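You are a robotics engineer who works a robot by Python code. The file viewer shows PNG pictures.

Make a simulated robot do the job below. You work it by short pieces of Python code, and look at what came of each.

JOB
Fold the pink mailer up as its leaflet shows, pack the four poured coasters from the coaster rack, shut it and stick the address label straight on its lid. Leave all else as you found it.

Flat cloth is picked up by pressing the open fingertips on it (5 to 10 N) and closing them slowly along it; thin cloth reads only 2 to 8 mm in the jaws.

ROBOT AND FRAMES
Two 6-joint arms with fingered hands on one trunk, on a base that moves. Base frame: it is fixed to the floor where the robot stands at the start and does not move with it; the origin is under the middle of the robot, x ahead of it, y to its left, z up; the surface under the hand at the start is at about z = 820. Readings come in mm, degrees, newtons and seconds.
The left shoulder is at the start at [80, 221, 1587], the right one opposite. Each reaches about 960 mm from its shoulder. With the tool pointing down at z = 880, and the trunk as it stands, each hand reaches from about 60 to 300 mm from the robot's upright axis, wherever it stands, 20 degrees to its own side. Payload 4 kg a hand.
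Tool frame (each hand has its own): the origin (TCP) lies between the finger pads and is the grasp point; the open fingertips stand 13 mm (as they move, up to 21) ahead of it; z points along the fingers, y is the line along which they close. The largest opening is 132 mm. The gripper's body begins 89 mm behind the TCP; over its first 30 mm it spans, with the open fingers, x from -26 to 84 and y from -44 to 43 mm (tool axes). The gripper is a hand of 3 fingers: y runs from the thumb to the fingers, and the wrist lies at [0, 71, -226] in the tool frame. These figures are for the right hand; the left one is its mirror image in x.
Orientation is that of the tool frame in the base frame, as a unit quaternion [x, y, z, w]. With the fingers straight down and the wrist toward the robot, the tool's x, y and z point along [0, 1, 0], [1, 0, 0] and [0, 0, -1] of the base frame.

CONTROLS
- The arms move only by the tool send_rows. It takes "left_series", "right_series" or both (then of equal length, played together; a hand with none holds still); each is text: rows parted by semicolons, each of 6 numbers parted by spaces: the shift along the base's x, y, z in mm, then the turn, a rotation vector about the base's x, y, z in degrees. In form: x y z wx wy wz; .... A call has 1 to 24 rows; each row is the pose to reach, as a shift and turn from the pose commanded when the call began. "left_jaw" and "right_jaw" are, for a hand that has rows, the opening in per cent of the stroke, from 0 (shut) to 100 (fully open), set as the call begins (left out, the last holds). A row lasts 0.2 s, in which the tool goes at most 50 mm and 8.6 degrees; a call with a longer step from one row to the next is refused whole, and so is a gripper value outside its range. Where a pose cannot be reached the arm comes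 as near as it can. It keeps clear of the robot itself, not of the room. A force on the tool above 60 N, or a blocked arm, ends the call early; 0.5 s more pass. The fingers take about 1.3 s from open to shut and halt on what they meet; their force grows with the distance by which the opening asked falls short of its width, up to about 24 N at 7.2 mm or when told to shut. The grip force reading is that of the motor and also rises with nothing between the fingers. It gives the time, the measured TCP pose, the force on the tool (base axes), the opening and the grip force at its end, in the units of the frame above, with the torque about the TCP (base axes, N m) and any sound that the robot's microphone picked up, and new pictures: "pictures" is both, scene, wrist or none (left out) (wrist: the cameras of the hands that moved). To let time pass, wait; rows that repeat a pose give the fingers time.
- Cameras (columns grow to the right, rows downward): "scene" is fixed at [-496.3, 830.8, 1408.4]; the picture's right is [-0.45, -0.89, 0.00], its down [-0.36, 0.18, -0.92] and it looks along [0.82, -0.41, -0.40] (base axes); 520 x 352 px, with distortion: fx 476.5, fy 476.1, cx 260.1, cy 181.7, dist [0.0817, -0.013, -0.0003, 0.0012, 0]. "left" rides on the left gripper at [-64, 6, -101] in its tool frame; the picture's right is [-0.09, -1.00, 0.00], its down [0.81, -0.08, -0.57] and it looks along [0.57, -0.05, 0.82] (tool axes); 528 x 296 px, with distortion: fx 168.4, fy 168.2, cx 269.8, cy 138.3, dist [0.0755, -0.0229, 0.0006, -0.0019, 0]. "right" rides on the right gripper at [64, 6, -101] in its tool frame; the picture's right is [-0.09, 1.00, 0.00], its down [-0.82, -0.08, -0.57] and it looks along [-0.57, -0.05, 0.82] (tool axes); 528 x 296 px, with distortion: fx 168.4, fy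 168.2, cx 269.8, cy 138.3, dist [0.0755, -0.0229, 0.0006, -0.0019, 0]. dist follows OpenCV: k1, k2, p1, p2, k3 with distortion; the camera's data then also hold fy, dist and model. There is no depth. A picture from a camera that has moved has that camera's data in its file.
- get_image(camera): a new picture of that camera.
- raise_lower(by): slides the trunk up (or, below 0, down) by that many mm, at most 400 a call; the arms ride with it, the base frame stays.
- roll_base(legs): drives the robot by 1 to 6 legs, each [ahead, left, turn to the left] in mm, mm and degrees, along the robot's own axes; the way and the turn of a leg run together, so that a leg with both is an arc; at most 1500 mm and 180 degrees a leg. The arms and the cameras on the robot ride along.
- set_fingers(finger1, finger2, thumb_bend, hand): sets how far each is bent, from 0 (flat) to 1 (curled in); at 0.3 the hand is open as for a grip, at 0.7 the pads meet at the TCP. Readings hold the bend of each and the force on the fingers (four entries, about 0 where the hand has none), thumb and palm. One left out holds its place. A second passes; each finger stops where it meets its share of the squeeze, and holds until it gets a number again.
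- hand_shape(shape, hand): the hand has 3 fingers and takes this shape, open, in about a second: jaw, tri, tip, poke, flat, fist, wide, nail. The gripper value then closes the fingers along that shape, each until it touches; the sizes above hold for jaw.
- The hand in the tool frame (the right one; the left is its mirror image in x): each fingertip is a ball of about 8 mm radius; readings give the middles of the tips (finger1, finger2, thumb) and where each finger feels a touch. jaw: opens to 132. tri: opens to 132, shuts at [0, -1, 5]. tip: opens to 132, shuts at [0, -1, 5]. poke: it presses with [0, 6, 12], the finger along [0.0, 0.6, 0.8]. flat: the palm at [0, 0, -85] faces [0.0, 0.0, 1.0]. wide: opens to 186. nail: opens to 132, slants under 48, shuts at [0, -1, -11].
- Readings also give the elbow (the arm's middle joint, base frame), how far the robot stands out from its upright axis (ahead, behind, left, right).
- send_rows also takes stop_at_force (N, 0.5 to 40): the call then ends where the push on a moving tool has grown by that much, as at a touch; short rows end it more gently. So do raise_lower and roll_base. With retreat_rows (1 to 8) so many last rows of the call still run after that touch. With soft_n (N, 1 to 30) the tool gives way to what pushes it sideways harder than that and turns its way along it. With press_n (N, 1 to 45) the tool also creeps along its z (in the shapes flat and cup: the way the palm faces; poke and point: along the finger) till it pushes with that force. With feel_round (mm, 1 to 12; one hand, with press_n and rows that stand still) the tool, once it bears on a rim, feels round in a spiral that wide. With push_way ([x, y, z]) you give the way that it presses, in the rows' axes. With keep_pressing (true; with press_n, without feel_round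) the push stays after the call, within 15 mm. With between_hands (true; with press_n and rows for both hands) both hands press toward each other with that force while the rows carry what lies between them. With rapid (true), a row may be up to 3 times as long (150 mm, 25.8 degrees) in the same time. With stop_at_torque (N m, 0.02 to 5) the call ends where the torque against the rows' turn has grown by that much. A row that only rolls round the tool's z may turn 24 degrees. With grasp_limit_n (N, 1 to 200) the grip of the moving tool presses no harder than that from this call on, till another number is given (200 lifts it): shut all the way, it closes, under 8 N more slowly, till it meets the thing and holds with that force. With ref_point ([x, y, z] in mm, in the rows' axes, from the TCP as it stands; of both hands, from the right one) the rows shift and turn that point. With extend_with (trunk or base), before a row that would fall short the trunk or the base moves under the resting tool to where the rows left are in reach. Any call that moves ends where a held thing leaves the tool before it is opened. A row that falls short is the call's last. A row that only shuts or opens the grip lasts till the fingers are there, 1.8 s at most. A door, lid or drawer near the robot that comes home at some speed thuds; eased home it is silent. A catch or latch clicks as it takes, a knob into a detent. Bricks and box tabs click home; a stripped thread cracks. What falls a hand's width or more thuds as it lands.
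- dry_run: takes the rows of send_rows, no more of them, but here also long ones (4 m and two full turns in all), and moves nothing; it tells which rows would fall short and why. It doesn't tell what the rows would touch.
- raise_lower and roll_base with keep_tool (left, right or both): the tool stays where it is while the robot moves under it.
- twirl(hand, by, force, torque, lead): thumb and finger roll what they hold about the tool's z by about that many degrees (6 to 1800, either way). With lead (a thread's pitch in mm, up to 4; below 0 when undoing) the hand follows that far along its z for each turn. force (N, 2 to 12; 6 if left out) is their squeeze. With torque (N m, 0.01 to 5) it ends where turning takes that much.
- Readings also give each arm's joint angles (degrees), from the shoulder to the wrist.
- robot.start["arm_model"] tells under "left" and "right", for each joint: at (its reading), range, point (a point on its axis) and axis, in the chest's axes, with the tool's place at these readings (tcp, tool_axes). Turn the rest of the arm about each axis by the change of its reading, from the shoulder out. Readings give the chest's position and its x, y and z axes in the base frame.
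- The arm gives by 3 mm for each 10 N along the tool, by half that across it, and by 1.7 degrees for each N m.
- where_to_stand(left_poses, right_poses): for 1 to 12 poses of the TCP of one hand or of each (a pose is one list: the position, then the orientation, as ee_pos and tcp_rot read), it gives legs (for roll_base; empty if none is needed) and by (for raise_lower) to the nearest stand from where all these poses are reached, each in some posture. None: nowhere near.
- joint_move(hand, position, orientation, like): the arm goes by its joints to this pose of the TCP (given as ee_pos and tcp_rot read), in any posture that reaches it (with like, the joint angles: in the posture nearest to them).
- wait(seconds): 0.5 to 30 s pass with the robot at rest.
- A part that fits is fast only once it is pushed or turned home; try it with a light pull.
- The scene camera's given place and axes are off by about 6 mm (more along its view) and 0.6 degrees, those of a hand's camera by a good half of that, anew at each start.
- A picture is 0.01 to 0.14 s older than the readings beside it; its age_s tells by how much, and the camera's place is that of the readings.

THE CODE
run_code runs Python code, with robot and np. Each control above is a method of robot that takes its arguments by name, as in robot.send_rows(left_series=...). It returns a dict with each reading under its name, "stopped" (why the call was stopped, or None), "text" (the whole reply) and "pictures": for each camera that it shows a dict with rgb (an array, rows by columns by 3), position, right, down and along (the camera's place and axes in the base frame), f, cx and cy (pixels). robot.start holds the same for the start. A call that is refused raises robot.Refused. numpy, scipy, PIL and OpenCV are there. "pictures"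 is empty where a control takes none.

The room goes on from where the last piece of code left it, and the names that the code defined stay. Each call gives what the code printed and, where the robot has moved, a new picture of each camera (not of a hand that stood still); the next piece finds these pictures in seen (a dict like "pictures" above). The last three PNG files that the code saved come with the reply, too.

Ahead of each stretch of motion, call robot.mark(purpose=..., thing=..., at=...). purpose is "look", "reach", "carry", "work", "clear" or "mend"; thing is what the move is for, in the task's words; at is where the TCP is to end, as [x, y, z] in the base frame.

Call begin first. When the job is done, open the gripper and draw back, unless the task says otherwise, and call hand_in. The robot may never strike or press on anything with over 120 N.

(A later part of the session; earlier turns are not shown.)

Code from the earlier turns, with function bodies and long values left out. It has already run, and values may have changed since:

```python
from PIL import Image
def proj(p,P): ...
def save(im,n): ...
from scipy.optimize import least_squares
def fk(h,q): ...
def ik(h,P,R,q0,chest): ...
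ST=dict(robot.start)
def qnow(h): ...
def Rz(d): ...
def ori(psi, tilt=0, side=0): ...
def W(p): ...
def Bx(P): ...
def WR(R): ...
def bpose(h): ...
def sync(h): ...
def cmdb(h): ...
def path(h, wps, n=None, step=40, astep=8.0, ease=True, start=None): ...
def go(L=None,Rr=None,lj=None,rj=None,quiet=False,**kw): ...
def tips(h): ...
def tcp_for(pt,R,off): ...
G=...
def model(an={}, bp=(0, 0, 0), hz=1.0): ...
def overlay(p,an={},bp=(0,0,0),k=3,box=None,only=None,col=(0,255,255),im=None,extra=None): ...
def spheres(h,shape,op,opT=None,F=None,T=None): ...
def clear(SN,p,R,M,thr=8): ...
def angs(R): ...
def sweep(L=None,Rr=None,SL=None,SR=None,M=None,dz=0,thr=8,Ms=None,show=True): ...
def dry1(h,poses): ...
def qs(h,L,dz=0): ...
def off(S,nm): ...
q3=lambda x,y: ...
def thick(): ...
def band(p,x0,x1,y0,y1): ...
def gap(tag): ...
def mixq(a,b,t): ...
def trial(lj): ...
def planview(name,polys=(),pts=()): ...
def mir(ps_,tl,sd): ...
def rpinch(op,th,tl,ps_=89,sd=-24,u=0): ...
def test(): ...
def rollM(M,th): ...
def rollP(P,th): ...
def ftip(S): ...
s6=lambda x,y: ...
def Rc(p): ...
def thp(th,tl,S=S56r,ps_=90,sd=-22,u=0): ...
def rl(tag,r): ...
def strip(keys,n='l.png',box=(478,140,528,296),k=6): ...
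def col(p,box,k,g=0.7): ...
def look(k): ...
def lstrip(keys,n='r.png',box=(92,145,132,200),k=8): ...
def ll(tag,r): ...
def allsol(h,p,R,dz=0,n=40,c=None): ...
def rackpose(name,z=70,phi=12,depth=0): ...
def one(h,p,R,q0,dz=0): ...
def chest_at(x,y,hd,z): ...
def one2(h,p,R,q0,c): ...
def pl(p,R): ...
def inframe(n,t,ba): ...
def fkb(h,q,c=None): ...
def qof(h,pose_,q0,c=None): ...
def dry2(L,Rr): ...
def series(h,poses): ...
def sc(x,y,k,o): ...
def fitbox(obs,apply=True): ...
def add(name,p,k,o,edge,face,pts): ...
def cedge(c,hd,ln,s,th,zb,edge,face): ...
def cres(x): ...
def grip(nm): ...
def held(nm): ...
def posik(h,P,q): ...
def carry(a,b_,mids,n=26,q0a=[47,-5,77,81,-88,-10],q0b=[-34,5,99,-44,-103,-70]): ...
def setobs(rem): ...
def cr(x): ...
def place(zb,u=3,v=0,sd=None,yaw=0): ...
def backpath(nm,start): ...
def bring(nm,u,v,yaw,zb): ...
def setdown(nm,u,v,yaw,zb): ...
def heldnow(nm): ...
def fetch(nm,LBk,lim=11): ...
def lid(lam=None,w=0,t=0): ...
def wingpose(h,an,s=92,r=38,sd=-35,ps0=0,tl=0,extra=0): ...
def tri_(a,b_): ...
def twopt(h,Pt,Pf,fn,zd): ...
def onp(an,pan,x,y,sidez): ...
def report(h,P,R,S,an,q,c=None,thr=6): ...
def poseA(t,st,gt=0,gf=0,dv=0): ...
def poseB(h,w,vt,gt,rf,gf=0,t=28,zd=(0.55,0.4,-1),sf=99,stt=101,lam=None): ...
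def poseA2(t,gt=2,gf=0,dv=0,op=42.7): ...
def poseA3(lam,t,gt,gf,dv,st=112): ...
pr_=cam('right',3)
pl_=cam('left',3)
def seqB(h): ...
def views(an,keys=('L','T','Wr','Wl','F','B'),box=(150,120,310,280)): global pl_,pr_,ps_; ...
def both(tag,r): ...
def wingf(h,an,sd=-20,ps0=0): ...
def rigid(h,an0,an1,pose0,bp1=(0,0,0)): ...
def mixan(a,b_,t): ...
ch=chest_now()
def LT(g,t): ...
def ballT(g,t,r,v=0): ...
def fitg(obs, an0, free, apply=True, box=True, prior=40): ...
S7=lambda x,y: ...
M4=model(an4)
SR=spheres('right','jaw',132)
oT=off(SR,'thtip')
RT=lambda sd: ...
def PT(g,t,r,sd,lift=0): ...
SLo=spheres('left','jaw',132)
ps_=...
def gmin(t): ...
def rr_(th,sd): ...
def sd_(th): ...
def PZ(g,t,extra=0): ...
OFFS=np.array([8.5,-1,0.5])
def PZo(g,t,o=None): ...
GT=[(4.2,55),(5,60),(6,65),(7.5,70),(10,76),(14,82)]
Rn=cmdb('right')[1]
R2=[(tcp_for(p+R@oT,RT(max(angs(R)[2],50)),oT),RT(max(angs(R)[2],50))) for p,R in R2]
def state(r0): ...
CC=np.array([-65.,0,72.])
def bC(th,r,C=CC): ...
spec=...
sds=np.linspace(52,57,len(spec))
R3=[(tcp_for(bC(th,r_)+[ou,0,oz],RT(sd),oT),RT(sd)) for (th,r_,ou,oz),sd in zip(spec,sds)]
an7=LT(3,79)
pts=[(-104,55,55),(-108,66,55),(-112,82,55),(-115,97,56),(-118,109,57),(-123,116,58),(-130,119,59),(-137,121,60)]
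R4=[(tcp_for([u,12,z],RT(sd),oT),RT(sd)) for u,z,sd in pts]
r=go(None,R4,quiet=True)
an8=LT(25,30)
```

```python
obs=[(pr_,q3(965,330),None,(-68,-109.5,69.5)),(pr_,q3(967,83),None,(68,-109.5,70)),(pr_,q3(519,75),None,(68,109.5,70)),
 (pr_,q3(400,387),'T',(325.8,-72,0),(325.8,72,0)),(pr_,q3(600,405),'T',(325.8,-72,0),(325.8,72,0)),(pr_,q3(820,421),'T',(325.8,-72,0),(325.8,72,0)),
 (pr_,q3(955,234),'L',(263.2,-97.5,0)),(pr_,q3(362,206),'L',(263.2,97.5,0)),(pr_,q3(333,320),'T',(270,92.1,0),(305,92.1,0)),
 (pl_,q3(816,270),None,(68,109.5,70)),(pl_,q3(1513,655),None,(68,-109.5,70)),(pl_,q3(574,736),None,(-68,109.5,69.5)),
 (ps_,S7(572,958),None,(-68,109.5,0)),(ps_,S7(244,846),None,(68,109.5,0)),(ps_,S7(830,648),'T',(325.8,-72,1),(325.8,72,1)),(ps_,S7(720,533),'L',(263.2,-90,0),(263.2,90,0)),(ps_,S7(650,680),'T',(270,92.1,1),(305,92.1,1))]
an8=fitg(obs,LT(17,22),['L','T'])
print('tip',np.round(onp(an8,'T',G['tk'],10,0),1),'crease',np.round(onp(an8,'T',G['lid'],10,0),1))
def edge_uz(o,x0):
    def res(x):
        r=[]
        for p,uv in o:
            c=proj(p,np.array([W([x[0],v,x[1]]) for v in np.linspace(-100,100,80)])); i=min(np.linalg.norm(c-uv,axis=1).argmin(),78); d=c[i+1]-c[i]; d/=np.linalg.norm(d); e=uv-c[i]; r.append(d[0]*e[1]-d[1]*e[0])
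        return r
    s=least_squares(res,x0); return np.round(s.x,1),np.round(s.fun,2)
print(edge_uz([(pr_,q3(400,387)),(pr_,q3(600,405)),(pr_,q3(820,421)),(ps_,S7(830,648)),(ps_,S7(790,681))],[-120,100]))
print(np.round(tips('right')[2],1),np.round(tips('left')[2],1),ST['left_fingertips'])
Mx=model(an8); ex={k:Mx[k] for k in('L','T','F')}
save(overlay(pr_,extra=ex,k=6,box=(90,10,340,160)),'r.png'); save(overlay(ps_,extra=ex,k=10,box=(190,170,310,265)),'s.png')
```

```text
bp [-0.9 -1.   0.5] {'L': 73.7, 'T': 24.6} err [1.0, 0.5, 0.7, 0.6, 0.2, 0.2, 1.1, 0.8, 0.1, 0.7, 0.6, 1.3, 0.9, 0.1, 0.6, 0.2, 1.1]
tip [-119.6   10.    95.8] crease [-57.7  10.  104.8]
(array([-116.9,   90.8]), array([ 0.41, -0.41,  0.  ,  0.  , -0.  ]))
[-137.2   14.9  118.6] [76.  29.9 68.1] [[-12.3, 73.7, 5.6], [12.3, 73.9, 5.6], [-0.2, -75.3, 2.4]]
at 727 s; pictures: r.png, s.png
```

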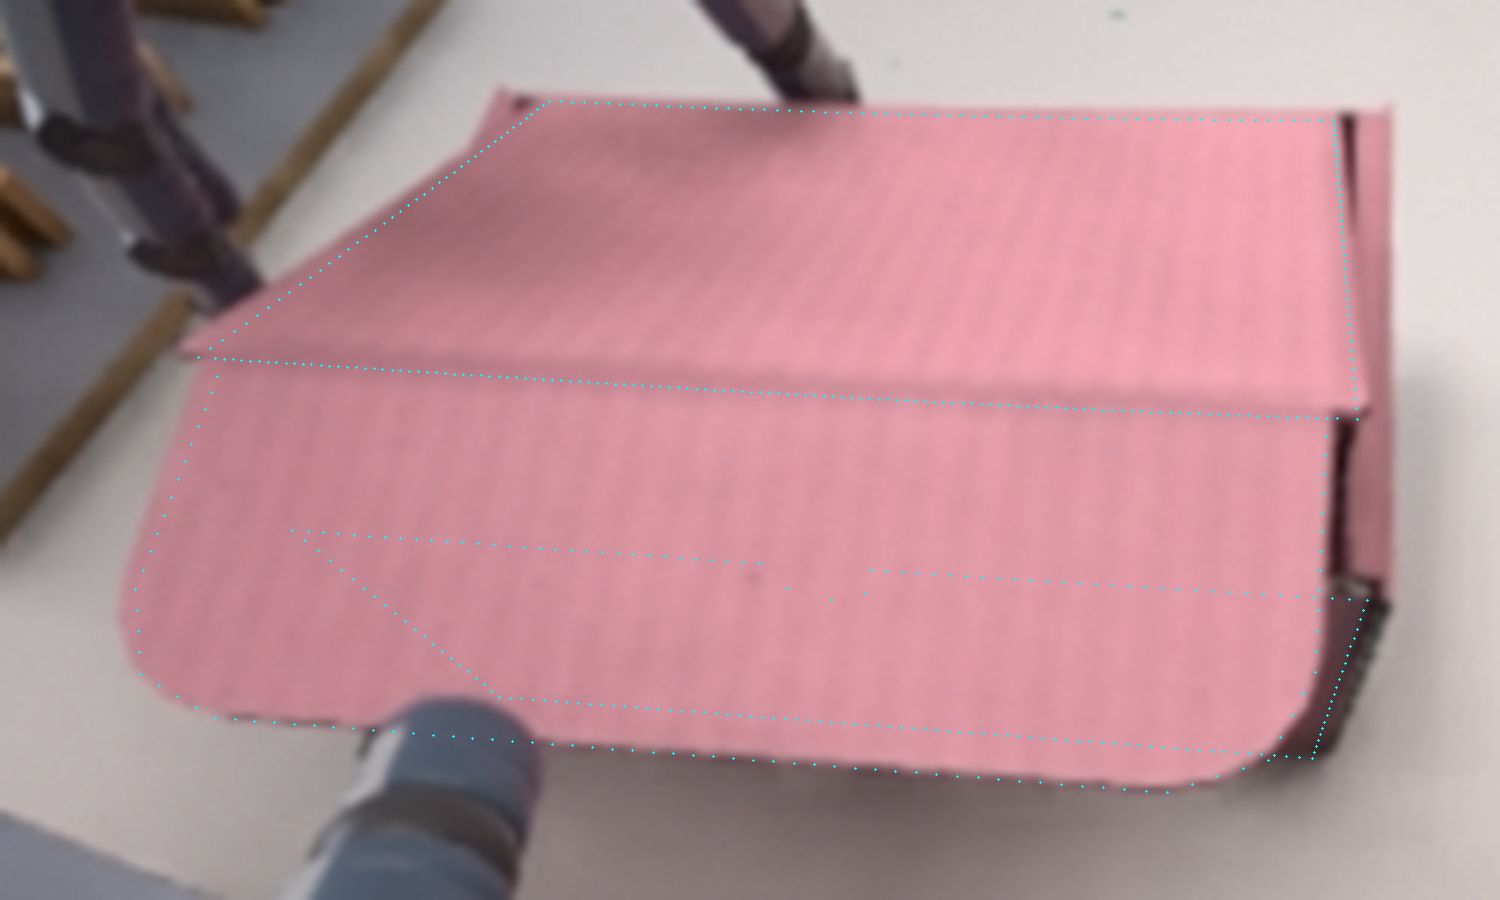

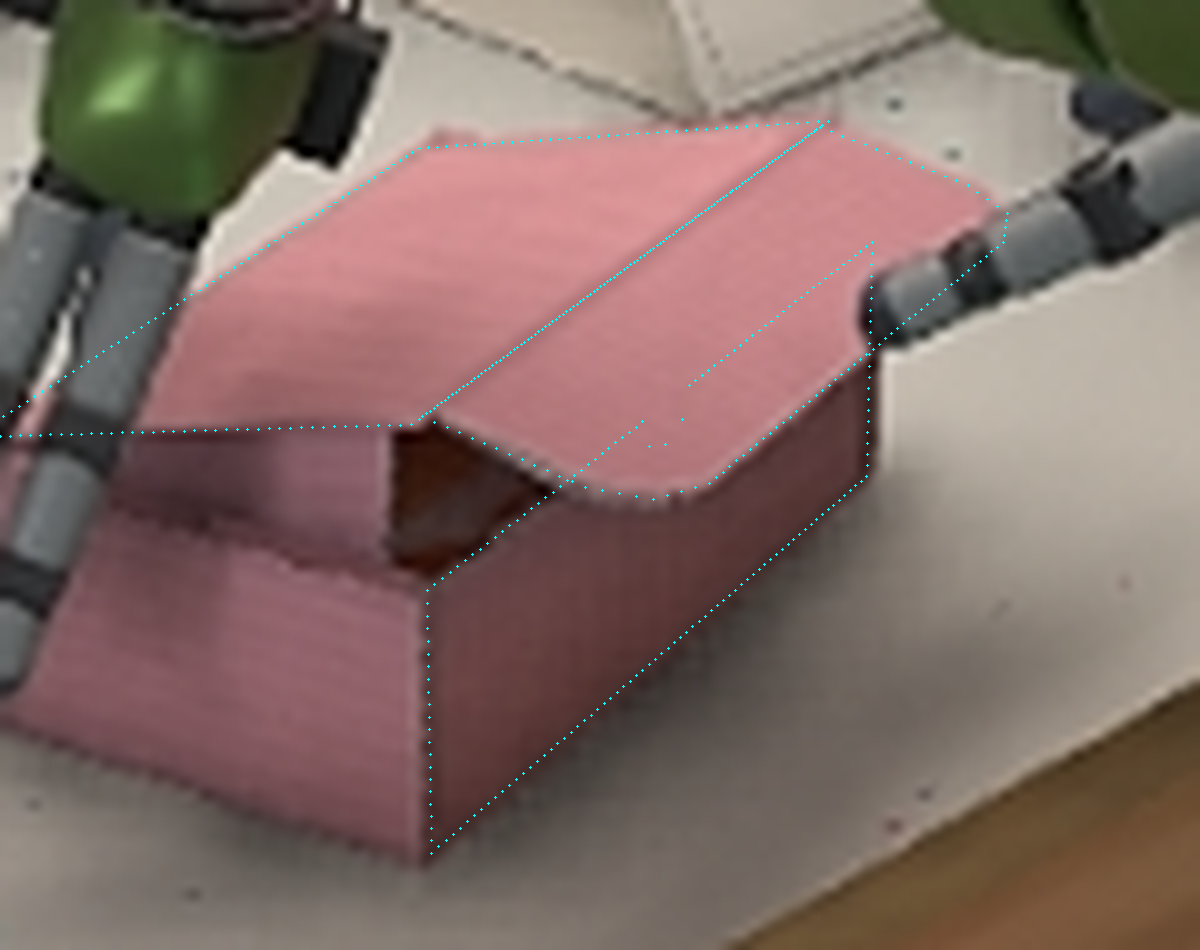

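```python
sync('right'); dR=tips('right')[2]-(cmdb('right')[0]+cmdb('right')[1]@oT); print(np.round(dR,1))
def PB(u,z,sd=60,v=15): return (tcp_for([u,v,z],RT(sd),oT),RT(sd))
robot.mark(purpose='reach',thing='free edge of the tuck flap',at=W(PB(-131,98)[0]).tolist())
r=go(None,[PB(-138,107),PB(-135,99),PB(-131,98)],quiet=True); both('near',r); bt=tips('right')[2]; print(np.round(bt,1))
dz=float(np.clip(98-bt[2],-3,3)); print('dz',dz)
robot.mark(purpose='work',thing='tuck flap of the pink mailer (fold it)',at=W(PB(-41,82)[0]).tolist())
r=go(None,[PB(u,98+dz-max(0,u+125)*0.15) for u in(-128,-124,-118,-110,-101)],quiet=True,stop_at_force=15); both('push',r)
print(np.round(tips('right')[2],1),np.round(tips('left')[2],1),ST['right_fingertips'],ST.get('right_touch'))
def tipstate():
    bt=tips('right')[2]; tp=bt+8*np.array([.99,0,-.15])
    s=least_squares(lambda x:(onp(LT(*x),'T',G['tk'],bt[1],-1.2)-tp)[[0,2]],[25,70]); print('gamma,tau',np.round(s.x,1)); return LT(*s.x)
an9=tipstate(); views(an9,keys=('L','T','F'))
```

```text
[-0.7  1.4  0.2]
near op 131.7 131.0 L [0.0, 0.0, 1.0] [-0.1 -0.3  1.4] R [0.1, 0.0, 0.4] [-1.2  0.4  0.5] None []
[-129.9   16.7   97. ]
dz 0.9904666733285978
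push op 131.7 131.7 L [0.0, 0.0, 1.2] [ 0.1 -0.2  0.8] R [0.0, 0.0, 0.0] [-1.6  0.2  0.1] None []
[-98.   16.4  95.2] [76.9 29.1 66.7] [[12.9, 73.1, 5.8], [-11.7, 73.0, 4.4], [0.0, -74.8, 4.0]] [None, None, [4.3, -73.3, 11.1]]
gamma,tau [31.6 75. ]
at 730 s; pictures: scene, right, r.png, l.png, s.png
```

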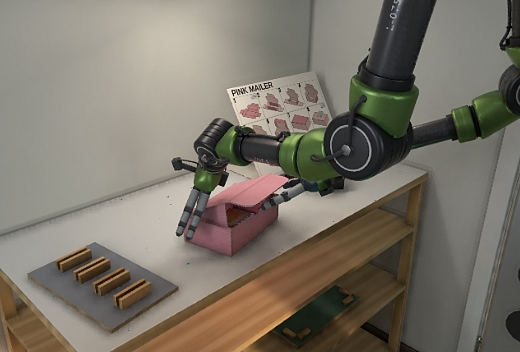

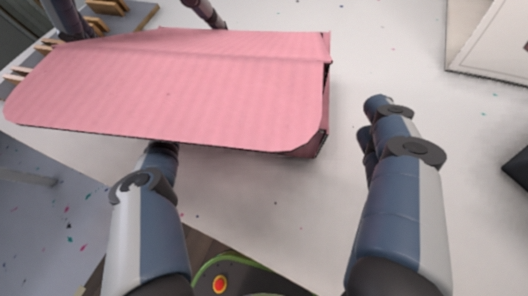

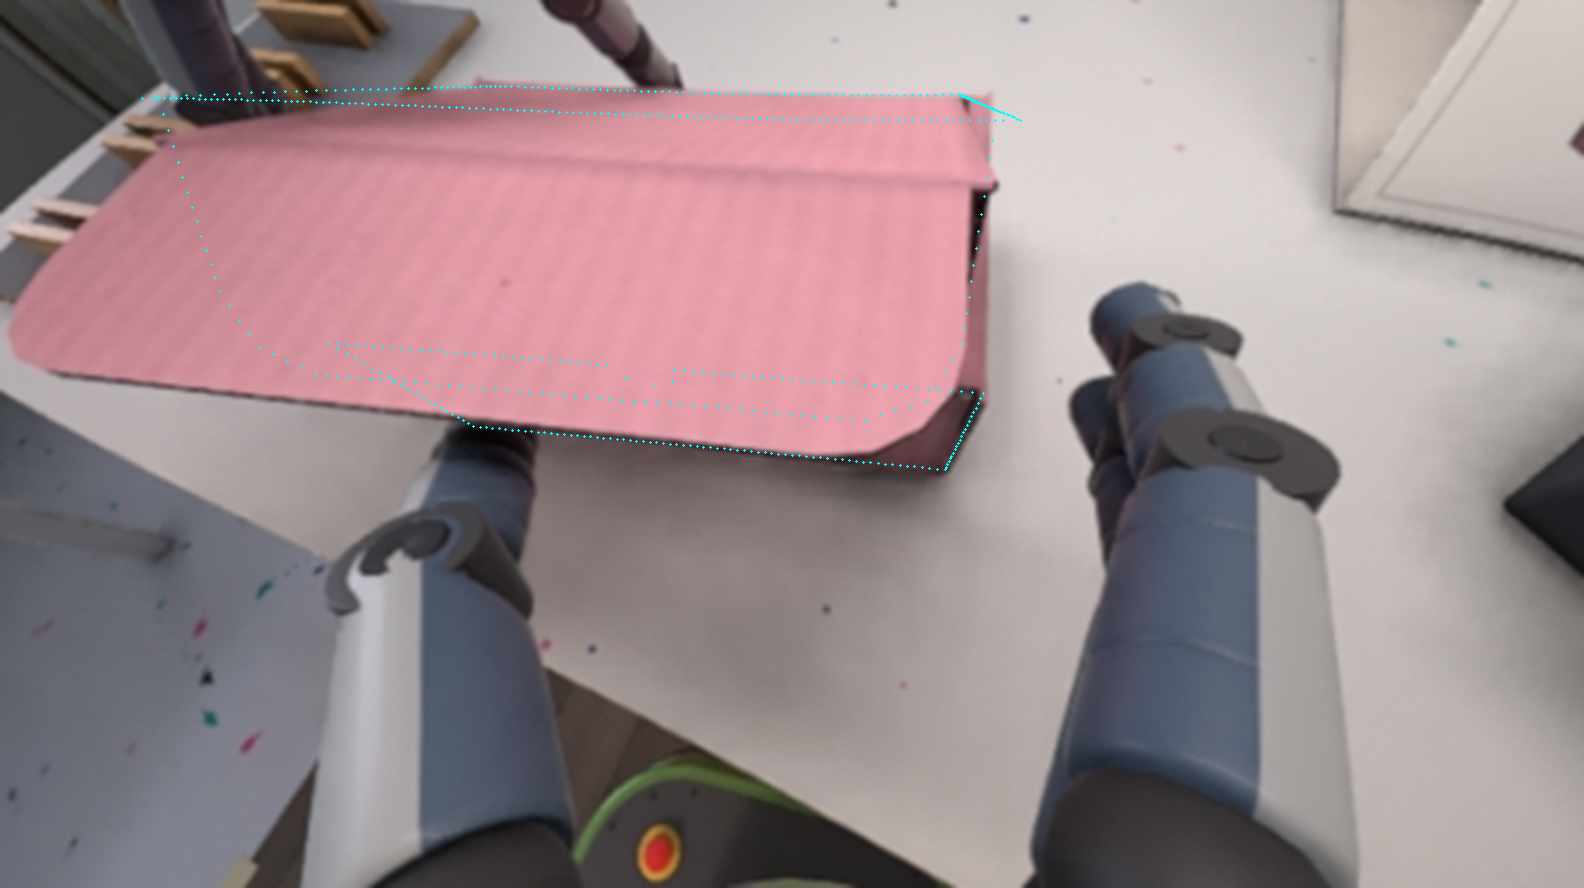

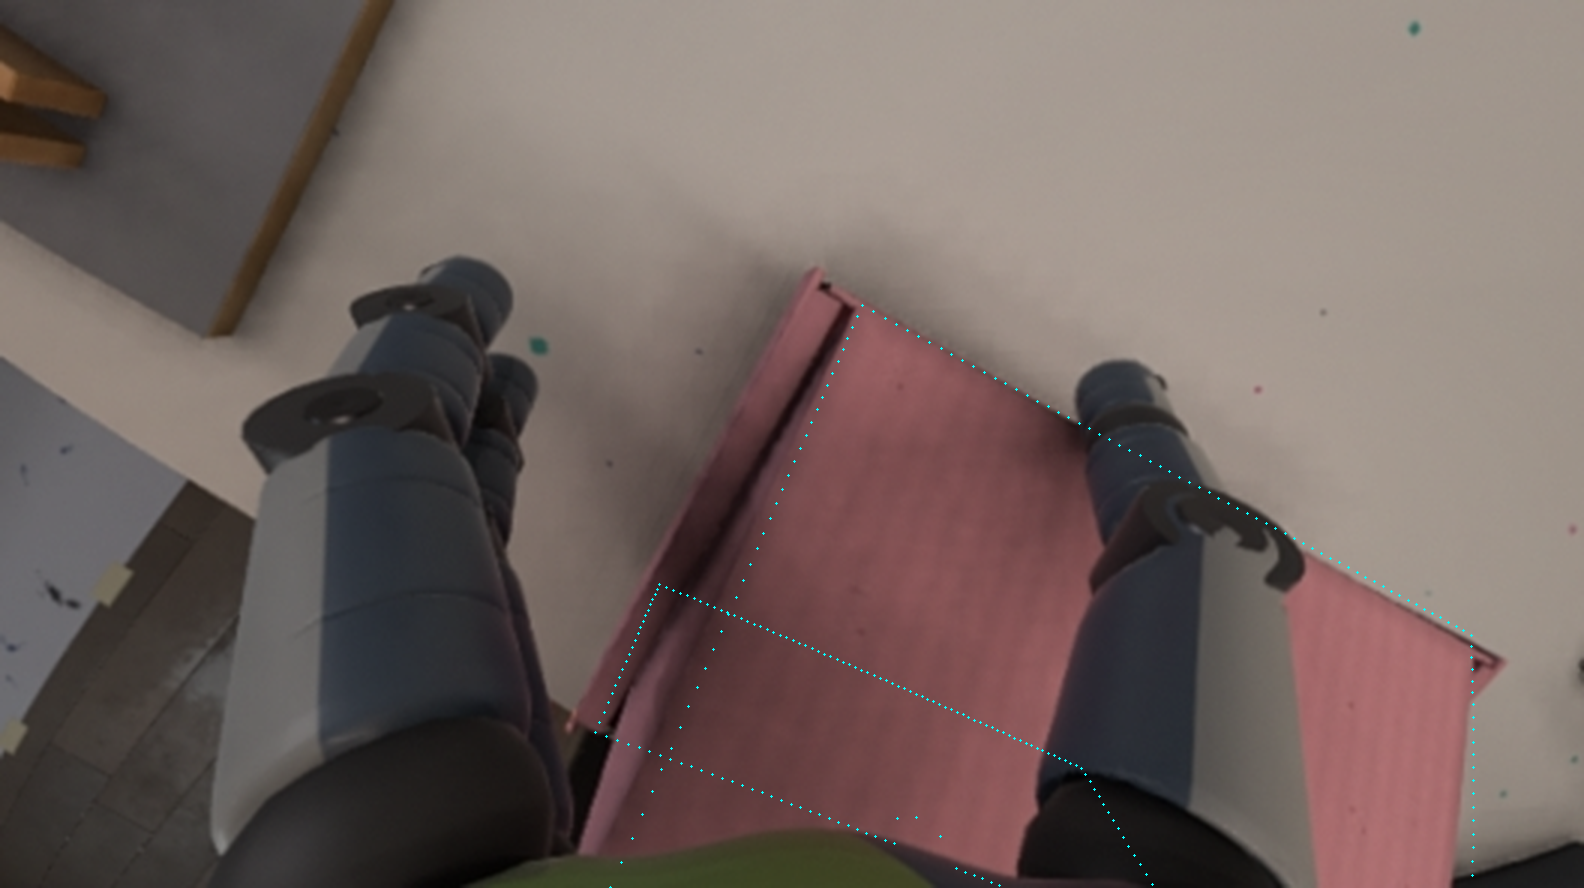

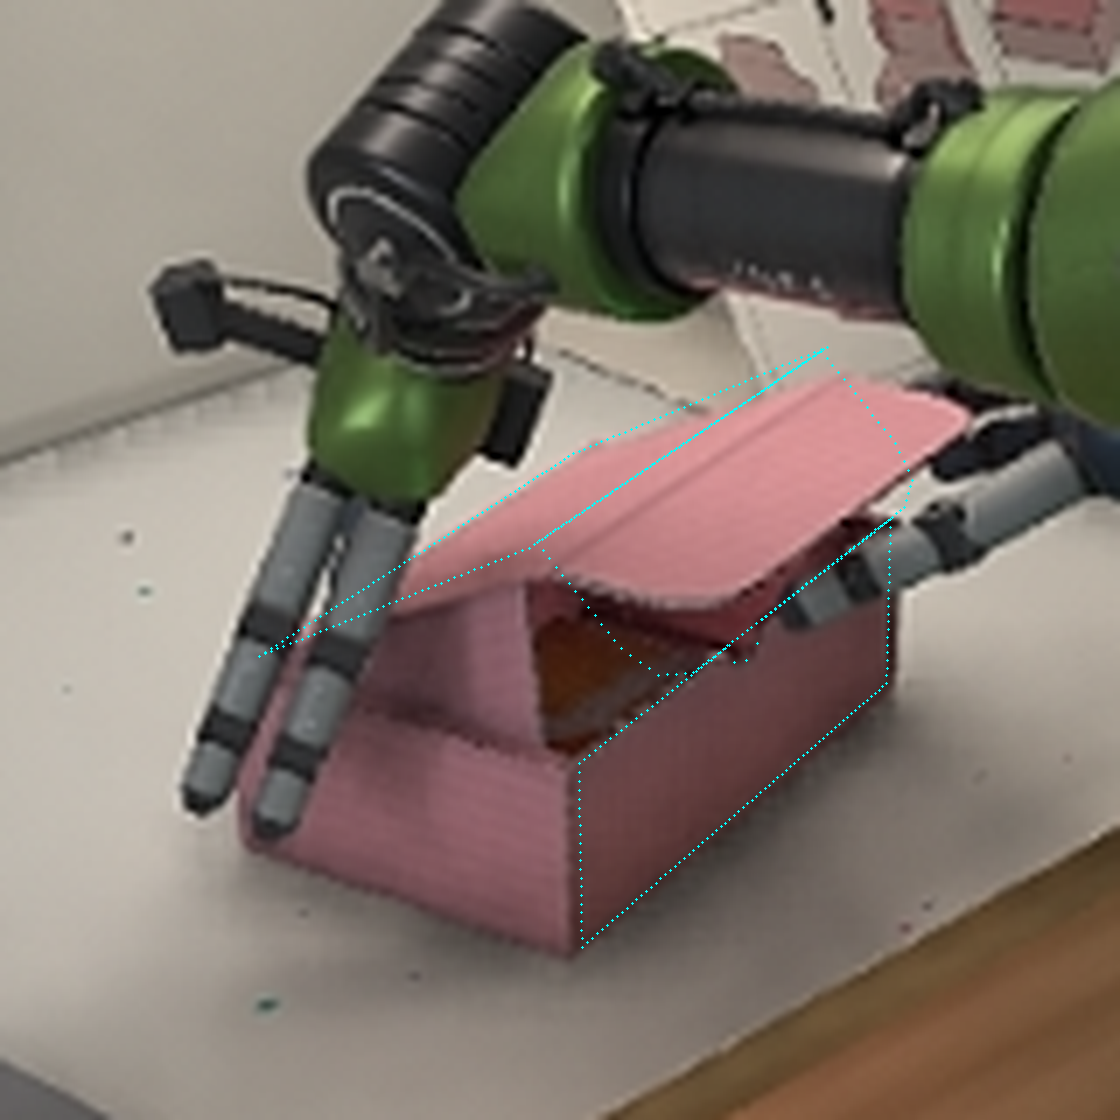

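```python
save(np.array(Image.fromarray(pr_['rgb']).crop((0,20,180,160)).resize((1440,1120),Image.BICUBIC)),'a.png')
save(np.array(Image.fromarray(pr_['rgb']).crop((230,20,370,170)).resize((1120,1200),Image.BICUBIC)),'b.png')
save(np.array(Image.fromarray(ps_['rgb']).crop((200,165,310,265)).resize((1320,1200),Image.BICUBIC)),'c.png')
T0=model({})['T']; print(np.round(T0,1).tolist())
```

```text
[[263.2, -92.1, 1.0], [305.8, -92.1, 1.0], [319.8, -86.1, 1.0], [325.8, -72.1, 1.0], [325.8, 72.1, 1.0], [319.8, 86.1, 1.0], [305.8, 92.1, 1.0], [263.2, 92.1, 1.0]]
at 730 s; pictures: a.png, b.png, c.png
```

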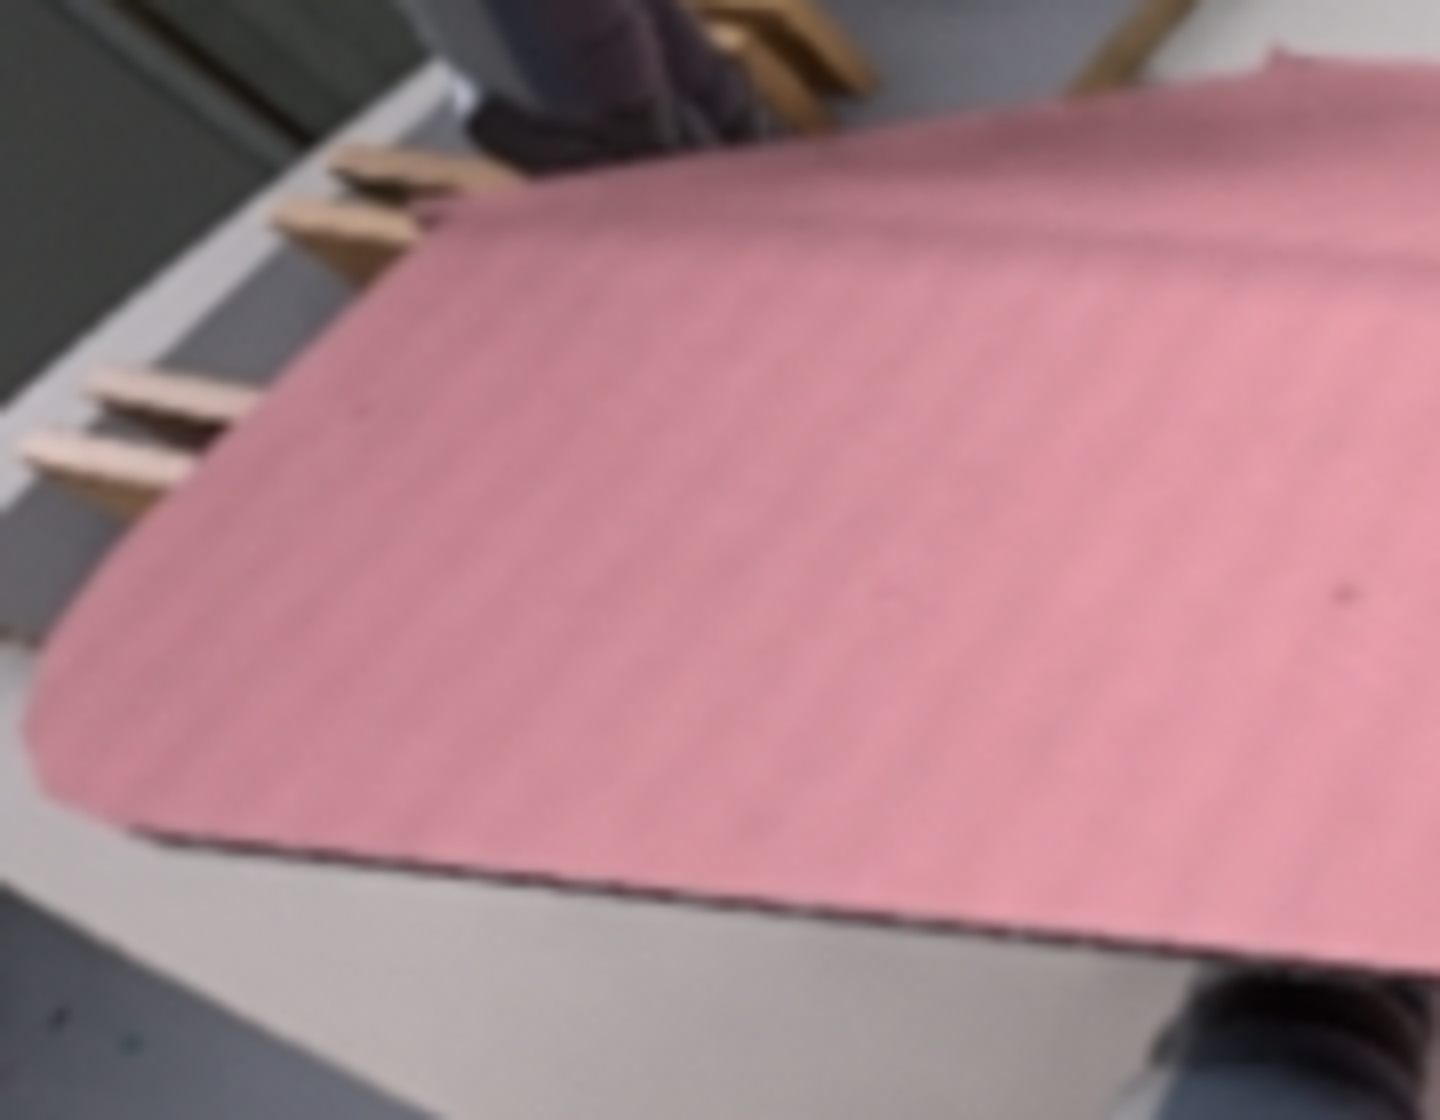

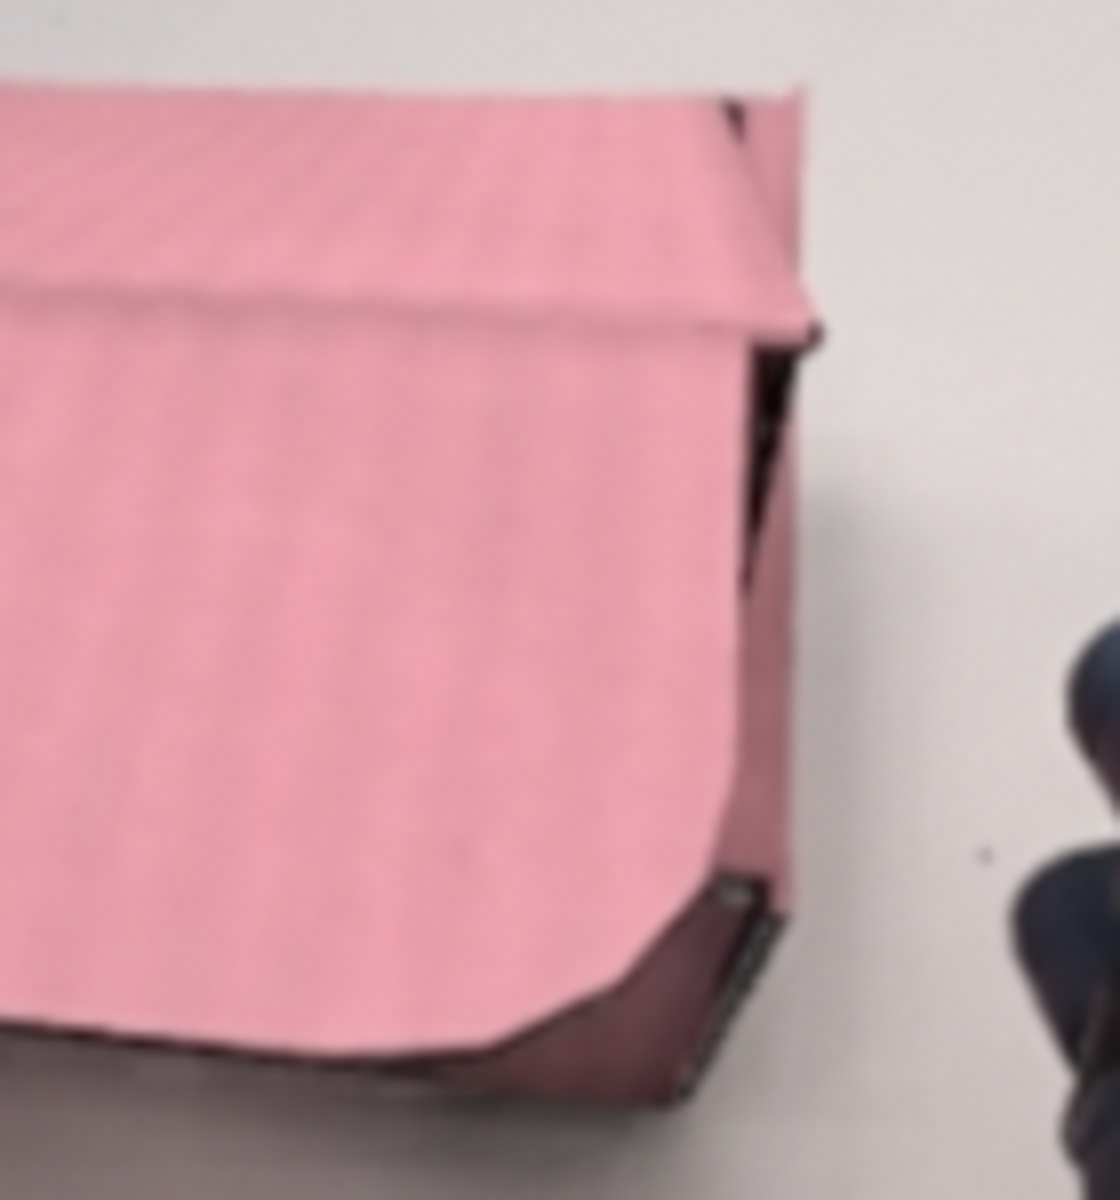

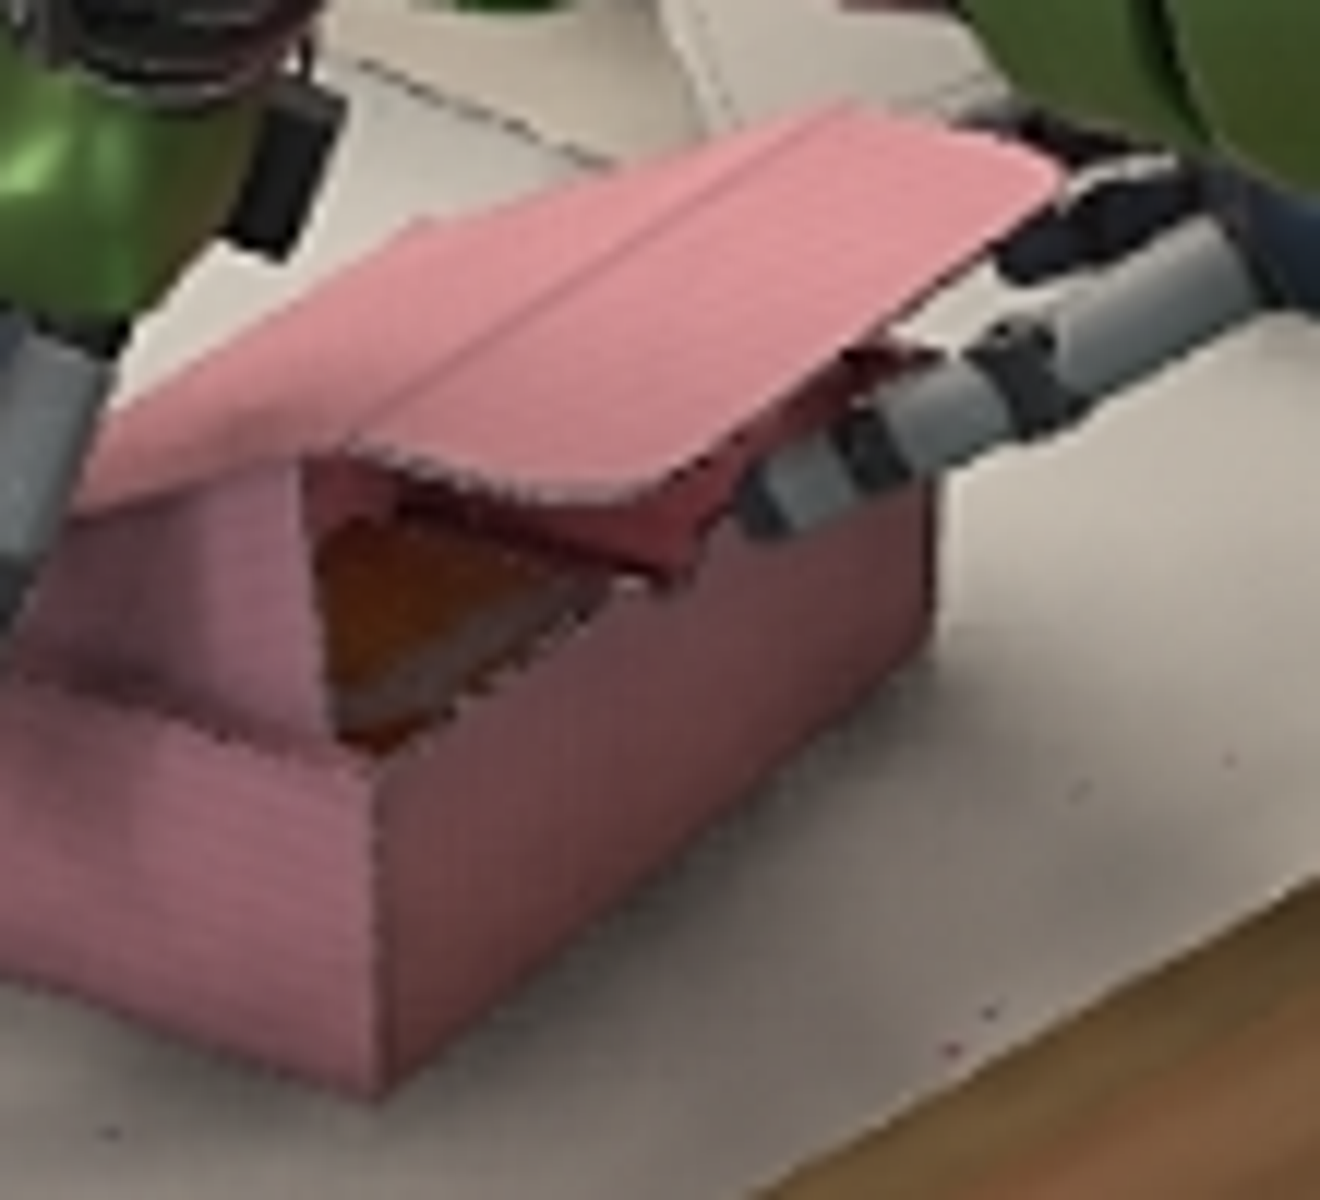

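```python
A8=lambda x,y: sc(x,y,8,(0,20)); B8=lambda x,y: sc(x,y,8,(230,20)); C12=lambda x,y: sc(x,y,12,(200,165))
fitbox([(pr_,B8(803,87),(68,-109.5,70)),(pr_,B8(790,915),(-68,-109.5,69.5)),(pr_,A8(1280,45),(68,109.5,70)),(pl_,q3(820,267),(68,109.5,70)),(pl_,q3(1507,662),(68,-109.5,70)),(pl_,q3(566,727),(-68,109.5,69.5)),(ps_,C12(375,1103),(-68,109.5,0))])
def fitplate(obs,x0,w=None):
    def X(x,A):
        t=np.radians(x[2]); P=np.array([-A[0]*np.cos(t)-A[2]*np.sin(t),A[1],-A[0]*np.sin(t)+A[2]*np.cos(t)])
        return W(Rz(x[4])@P+[x[0],x[3],x[1]])
    def res(x):
        r=[]
        for o in obs:
            p,uv=o[:2]
            if len(o)==3: r+=list(proj(p,X(x,o[2]))-uv)
            else:
                a,b_=X(x,o[2]),X(x,o[3]); c=proj(p,a+(b_-a)*np.linspace(0,1,60)[:,None]); i=min(np.linalg.norm(c-uv,axis=1).argmin(),58)
                d=c[i+1]-c[i]; d/=np.linalg.norm(d); e=uv-c[i]; r+=[d[0]*e[1]-d[1]*e[0],0]
        return np.r_[r,x[3]/3,x[4]/1.]
    s=least_squares(res,x0,loss='soft_l1'); x=s.x
    print('crease',np.round(x,1),'tip',np.round(Bx(X(x,(62.6,15,0))),1),'err',np.round(np.linalg.norm(s.fun[:-2].reshape(-1,2),axis=1),1).tolist()); return x
EL=((0,92.1,1.2),(45,92.1,1.2)); ER=((0,-92.1,1.2),(45,-92.1,1.2)); ET=((62.6,-75,1.2),(62.6,75,1.2))
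oR=[(pr_,A8(400,262))+EL,(pr_,A8(200,455))+EL,(pr_,A8(120,545))+EL,(pr_,A8(200,835))+ET,(pr_,A8(700,890))+ET,(pr_,A8(1200,950))+ET,(pr_,A8(440,218),(0,92.1,1.2)),
 (pr_,B8(750,400))+ER,(pr_,B8(738,720))+ER,(pr_,B8(100,1027))+ET,(pr_,B8(320,1053))+ET,(pr_,B8(753,345),(0,-92.1,1.2))]
oS=[(ps_,C12(400,458),(0,92.1,0),(45,92.1,0)),(ps_,C12(480,482),(0,92.1,0),(45,92.1,0)),(ps_,C12(750,420))+ET,(ps_,C12(950,275))+ET,(ps_,C12(345,445),(0,92.1,0))]
x=fitplate(oR,[-50,125,0,0,0]); print(np.hypot(x[0]-66.6,x[1]-68.4))
x=fitplate(oR+oS,[-50,125,0,0,0]); print(np.hypot(x[0]-66.6,x[1]-68.4))
x=fitplate(oS,[-50,125,0,0,0]); print(np.round(tips('right')[2],1),np.round(tips('left')[2],1))
```

```text
du,dv,da [-0.8  1.5 -1.2] err [[1.1, -0.1], [1.0, 1.3], [-1.3, -0.1], [-0.6, -0.4], [-0.6, -0.4], [0.9, -1.0], [0.1, 0.2]]
crease [-49.2 127.3  -3.4   0.4  -0. ] tip [-111.7   15.4  131.1] err [0.7, 0.0, 1.2, 0.6, 0.6, 0.2, 2.8, 0.3, 0.3, 0.3, 0.1, 1.8]
129.90286764247966
crease [-49.2 127.4  -3.2   0.4   0. ] tip [-111.7   15.4  130.9] err [0.6, 0.1, 1.0, 0.9, 0.8, 0.0, 2.6, 0.4, 0.3, 0.3, 0.1, 2.0, 0.0, 0.5, 0.9, 0.9, 1.0]
129.9089011845632
crease [-51.2 127.   -2.7  -0.    0. ] tip [-113.7   14.9  129.9] err [0.1, 0.3, 0.1, 0.1, 0.2]
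[-97.4  12.9  95.2] [77.1 29.2 66.7]
at 730 s; pictures: none, as the robot has not moved
```

```python
S0=spheres('right','jaw',0); oG=np.array([-6,0,10.]); oF2=np.array([-12,8,13.]); oF1=np.array([12,8,5.])
for ps_,tl,sd in[(-90,0,68),(-90,0,58),(-90,0,50),(-85,0,60),(-85,-5,60),(-90,-8,58),(-83,0,55),(-80,0,60)]:
  for v in(10,):
    R=ori(ps_,tl,sd); q=qnow('right'); o=[]
    for tp in[(-135,130),(-112,130),(-90,105),(-70,88),(-50,80)]:
        q,e,m=ik('right',W(tcp_for([tp[0],v,tp[1]],R,oG)),WR(R),q,ch); o.append(np.round(q[3:]).astype(int).tolist())
    prof={k:np.round((R@off(S0,k))[[0,2]],1).tolist() for k in('f1tip','thtip','f2tip')}
    print((ps_,tl,sd),o,round(fk('right',q)[2][2][1]),prof)
```

```text
(-90, 0, 68) [[77, 12, 31], [72, 7, 35], [28, 7, 78], [0, 9, 104], [-16, 10, 119]] -240 {'f1tip': [9.1, 9.3], 'thtip': [3.7, -1.5], 'f2tip': [0.1, -13.0]}
(-90, 0, 58) [[-26, -12, 139], [-5, -11, 118], [17, -8, 95], [43, -7, 67], [60, -9, 49]] -242 {'f1tip': [10.6, 7.5], 'thtip': [3.4, -2.1], 'f2tip': [-2.1, -12.8]}
(-90, 0, 50) [[3, -21, 115], [12, -22, 105], [22, -20, 93], [31, -19, 83], [38, -19, 75]] -238 {'f1tip': [11.5, 6.0], 'thtip': [3.1, -2.6], 'f2tip': [-3.9, -12.4]}
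(-85, 0, 60) [[17, -8, 93], [37, -10, 71], [62, -11, 45], [77, -13, 29], [82, -15, 23]] -243 {'f1tip': [11.0, 7.9], 'thtip': [2.8, -2.0], 'f2tip': [-1.0, -12.9]}
(-85, -5, 60) [[66, -6, 47], [70, -10, 41], [88, -13, 22], [96, -16, 13], [97, -18, 10]] -243 {'f1tip': [11.0, 7.2], 'thtip': [2.7, -1.3], 'f2tip': [-1.1, -13.5]}
(-90, -8, 58) [[174, 2, -56], [231, 5, -114], [271, 7, -155], [283, 10, -169], [285, 13, -171]] -243 {'f1tip': [10.6, 6.3], 'thtip': [3.4, -1.0], 'f2tip': [-2.1, -13.8]}
(-83, 0, 55) [[32, -17, 79], [40, -20, 70], [52, -20, 57], [60, -20, 47], [64, -22, 42]] -241 {'f1tip': [11.9, 7.0], 'thtip': [2.3, -2.3], 'f2tip': [-1.8, -12.7]}
(-80, 0, 60) [[57, -14, 49], [60, -18, 45], [73, -19, 31], [80, -21, 23], [82, -23, 19]] -242 {'f1tip': [11.6, 7.9], 'thtip': [2.0, -2.0], 'f2tip': [-0.3, -12.9]}
at 730 s; pictures: none, as the robot has not moved
```

```python
RS=lambda s: ori(-85,0,s); VH=18
def PH_(g,t,s,ou=0):
    th=t-g; an=LT(g,t); R=RS(s)
    if th<=s:
        be=np.radians(min(48,s-th)); c=np.array([-12,8,5.])+8*np.array([np.sin(be),0,np.cos(be)])
        P=tcp_for(onp(an,'T',G['tk'],VH-8,-1.2),R,c)
    else:
        P=tcp_for(ballT(g,t,38.6-8*np.radians(th-s),VH-8),R,oF1)
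    return (P+[ou,0,0],R)
sync('right'); an9=LT(27,24); M9=model(an9)
e0=PH_(27,24,53); print(np.round(e0[0],1),np.round(onp(an9,'T',G['tk'],0,0),1))
pre=(e0[0]+[-9,0,3],RS(53))
RA=path('right',[(np.array([-118,-42,103.]),ori(-81,0,58)),(np.array([-136,-12,124.]),ori(-83,0,55)),(pre[0]+[-7,-4,-2],RS(53)),pre],n=7)
sweep([cmdb('left')],RA,SLo,[spheres('right','jaw',max(0,132-20*i)) for i in range(7)],M9,thr=8)
GT=[(27,24,53,0),(29,35,53,1),(31,48,53,3),(32.5,60,53,4),(33.5,71,53,4),(34,81,53,4),(34,90,52,4),(34,98,49,4),(33.5,105,46,4),(32.5,111,43,4)]
RB=[PH_(*k) for k in GT]; print([np.round(p).astype(int).tolist() for p,R in RB])
sweep([cmdb('left')],[PH_(*k[:3]) for k in GT],SLo,S0,Ms=[model(LT(*k[:2])) for k in GT],thr=3)
for k in[(28,110,41),(25,110,40),(23,110,40),(21,110,40),(21,110,33)]:
    p,R=PH_(*k); print(k,np.round(onp(LT(*k[:2]),'T',G['tk'],0,0),1),{a+'-'+b_:v for (a,b_),v in clear(S0,p,R,model(LT(*k[:2])),6).items() if b_!='T'})
print(dry1('right',RA+RB))
```

```text
[-116.5   17.6  142.8] [-111.3    0.   130.5]
7 rows {'l thtip-B': (-1.7, 0), 'l th3-B': (-2.1, 0), 'l th2-B': (5.7, 0), 'l thtip-L': (-1.7, 0), 'l th3-L': (-2.1, 0), 'l th2-L': (3.8, 0), 'r f1tip-T': (-3.7, 3), 'r f13-T': (-0.4, 3), 'r f12-T': (6.4, 2), 'r f2tip-T': (7.1, 6)}
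  end q {'left': [-8, 3, 79, 32, -46, 103], 'right': [-46, -21, 102, 23, -20, 90]}
[[-117, 18, 143], [-113, 18, 137], [-107, 18, 131], [-100, 18, 124], [-93, 18, 118], [-85, 18, 113], [-78, 17, 108], [-74, 17, 106], [-70, 17, 104], [-67, 17, 102]]
10 rows {'l thtip-B': (-1.7, 0), 'l th3-B': (-2.1, 0), 'l thtip-L': (-1.7, 0), 'l th3-L': (-2.1, 0), 'r thtip-T': (1.2, 0), 'r f2tip-T': (-1.6, 0), 'l th2-L': (2.7, 5), 'r f1tip-T': (0.2, 7)}
  end q {'left': [-8, 3, 79, 32, -46, 103], 'right': [-36, -11, 91, 38, -33, 78]}
(28, 110, 41) [-56.5   0.   67.2] {}
(25, 110, 40) [-56.3   0.   60.7] {}
(23, 110, 40) [-55.9   0.   56.4] {'thtip-F': 4.7}
(21, 110, 40) [-55.5   0.   52.2] {'f1tip-F': 4.8, 'thtip-F': 1.9}
(21, 110, 33) [-55.5   0.   52.2] {'f1tip-F': 5.8, 'thtip-F': 4.0}
['every row is in reach']
at 730 s; pictures: scene
```

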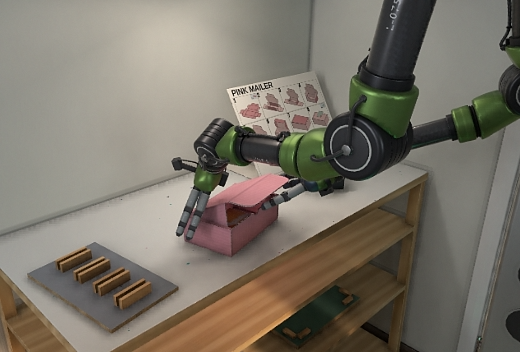

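```python
RA=path('right',[(np.array([-121,-45,100.]),ori(-81,0,58)),(np.array([-144,-18,116.]),ori(-83,0,55)),(np.array([-140,8,139.]),RS(53)),pre],n=8)
res=sweep([cmdb('left')],RA,SLo,[spheres('right','jaw',max(0,132-20*i)) for i in range(8)],M9,thr=8,show=False); print({k:v for k,v in res.items() if k[0]!='l'})
if not any(k[0]=='r' and v[0]<3 for k,v in res.items()):
    robot.mark(purpose='mend',thing='free edge of the tuck flap (it slipped over the thumb)',at=W(pre[0]).tolist())
    r=go(None,RA,rj=0,quiet=True,grasp_limit_n=24); both('pre',r); print(np.round(tips('right'),1),ST['right_fingertips'],np.round(bpose('right')[0]-pre[0],1)); views(an9,keys=('L','T','F'))
```

```text
{'r f13-T': (7.0, 3), 'r f1tip-T': (5.6, 3), 'r f2tip-T': (7.6, 7)}
pre op 131.7 77.4 L [0.0, 0.0, 0.9] [-0.1 -0.7 -0.4] R [0.1, 0.0, 0.1] [ 0.6 -0.   0. ] None []
[[-114.3  -27.4  152.5]
 [-128.5  -27.   135.1]
 [-129.3   68.   144.1]] [[10.7, 45.8, 4.7], [-11.7, 44.1, 3.9], [0.5, -50.6, 4.2]] [-3.  -0.3  0.7]
at 733 s; pictures: scene, right, r.png, l.png, s.png
```

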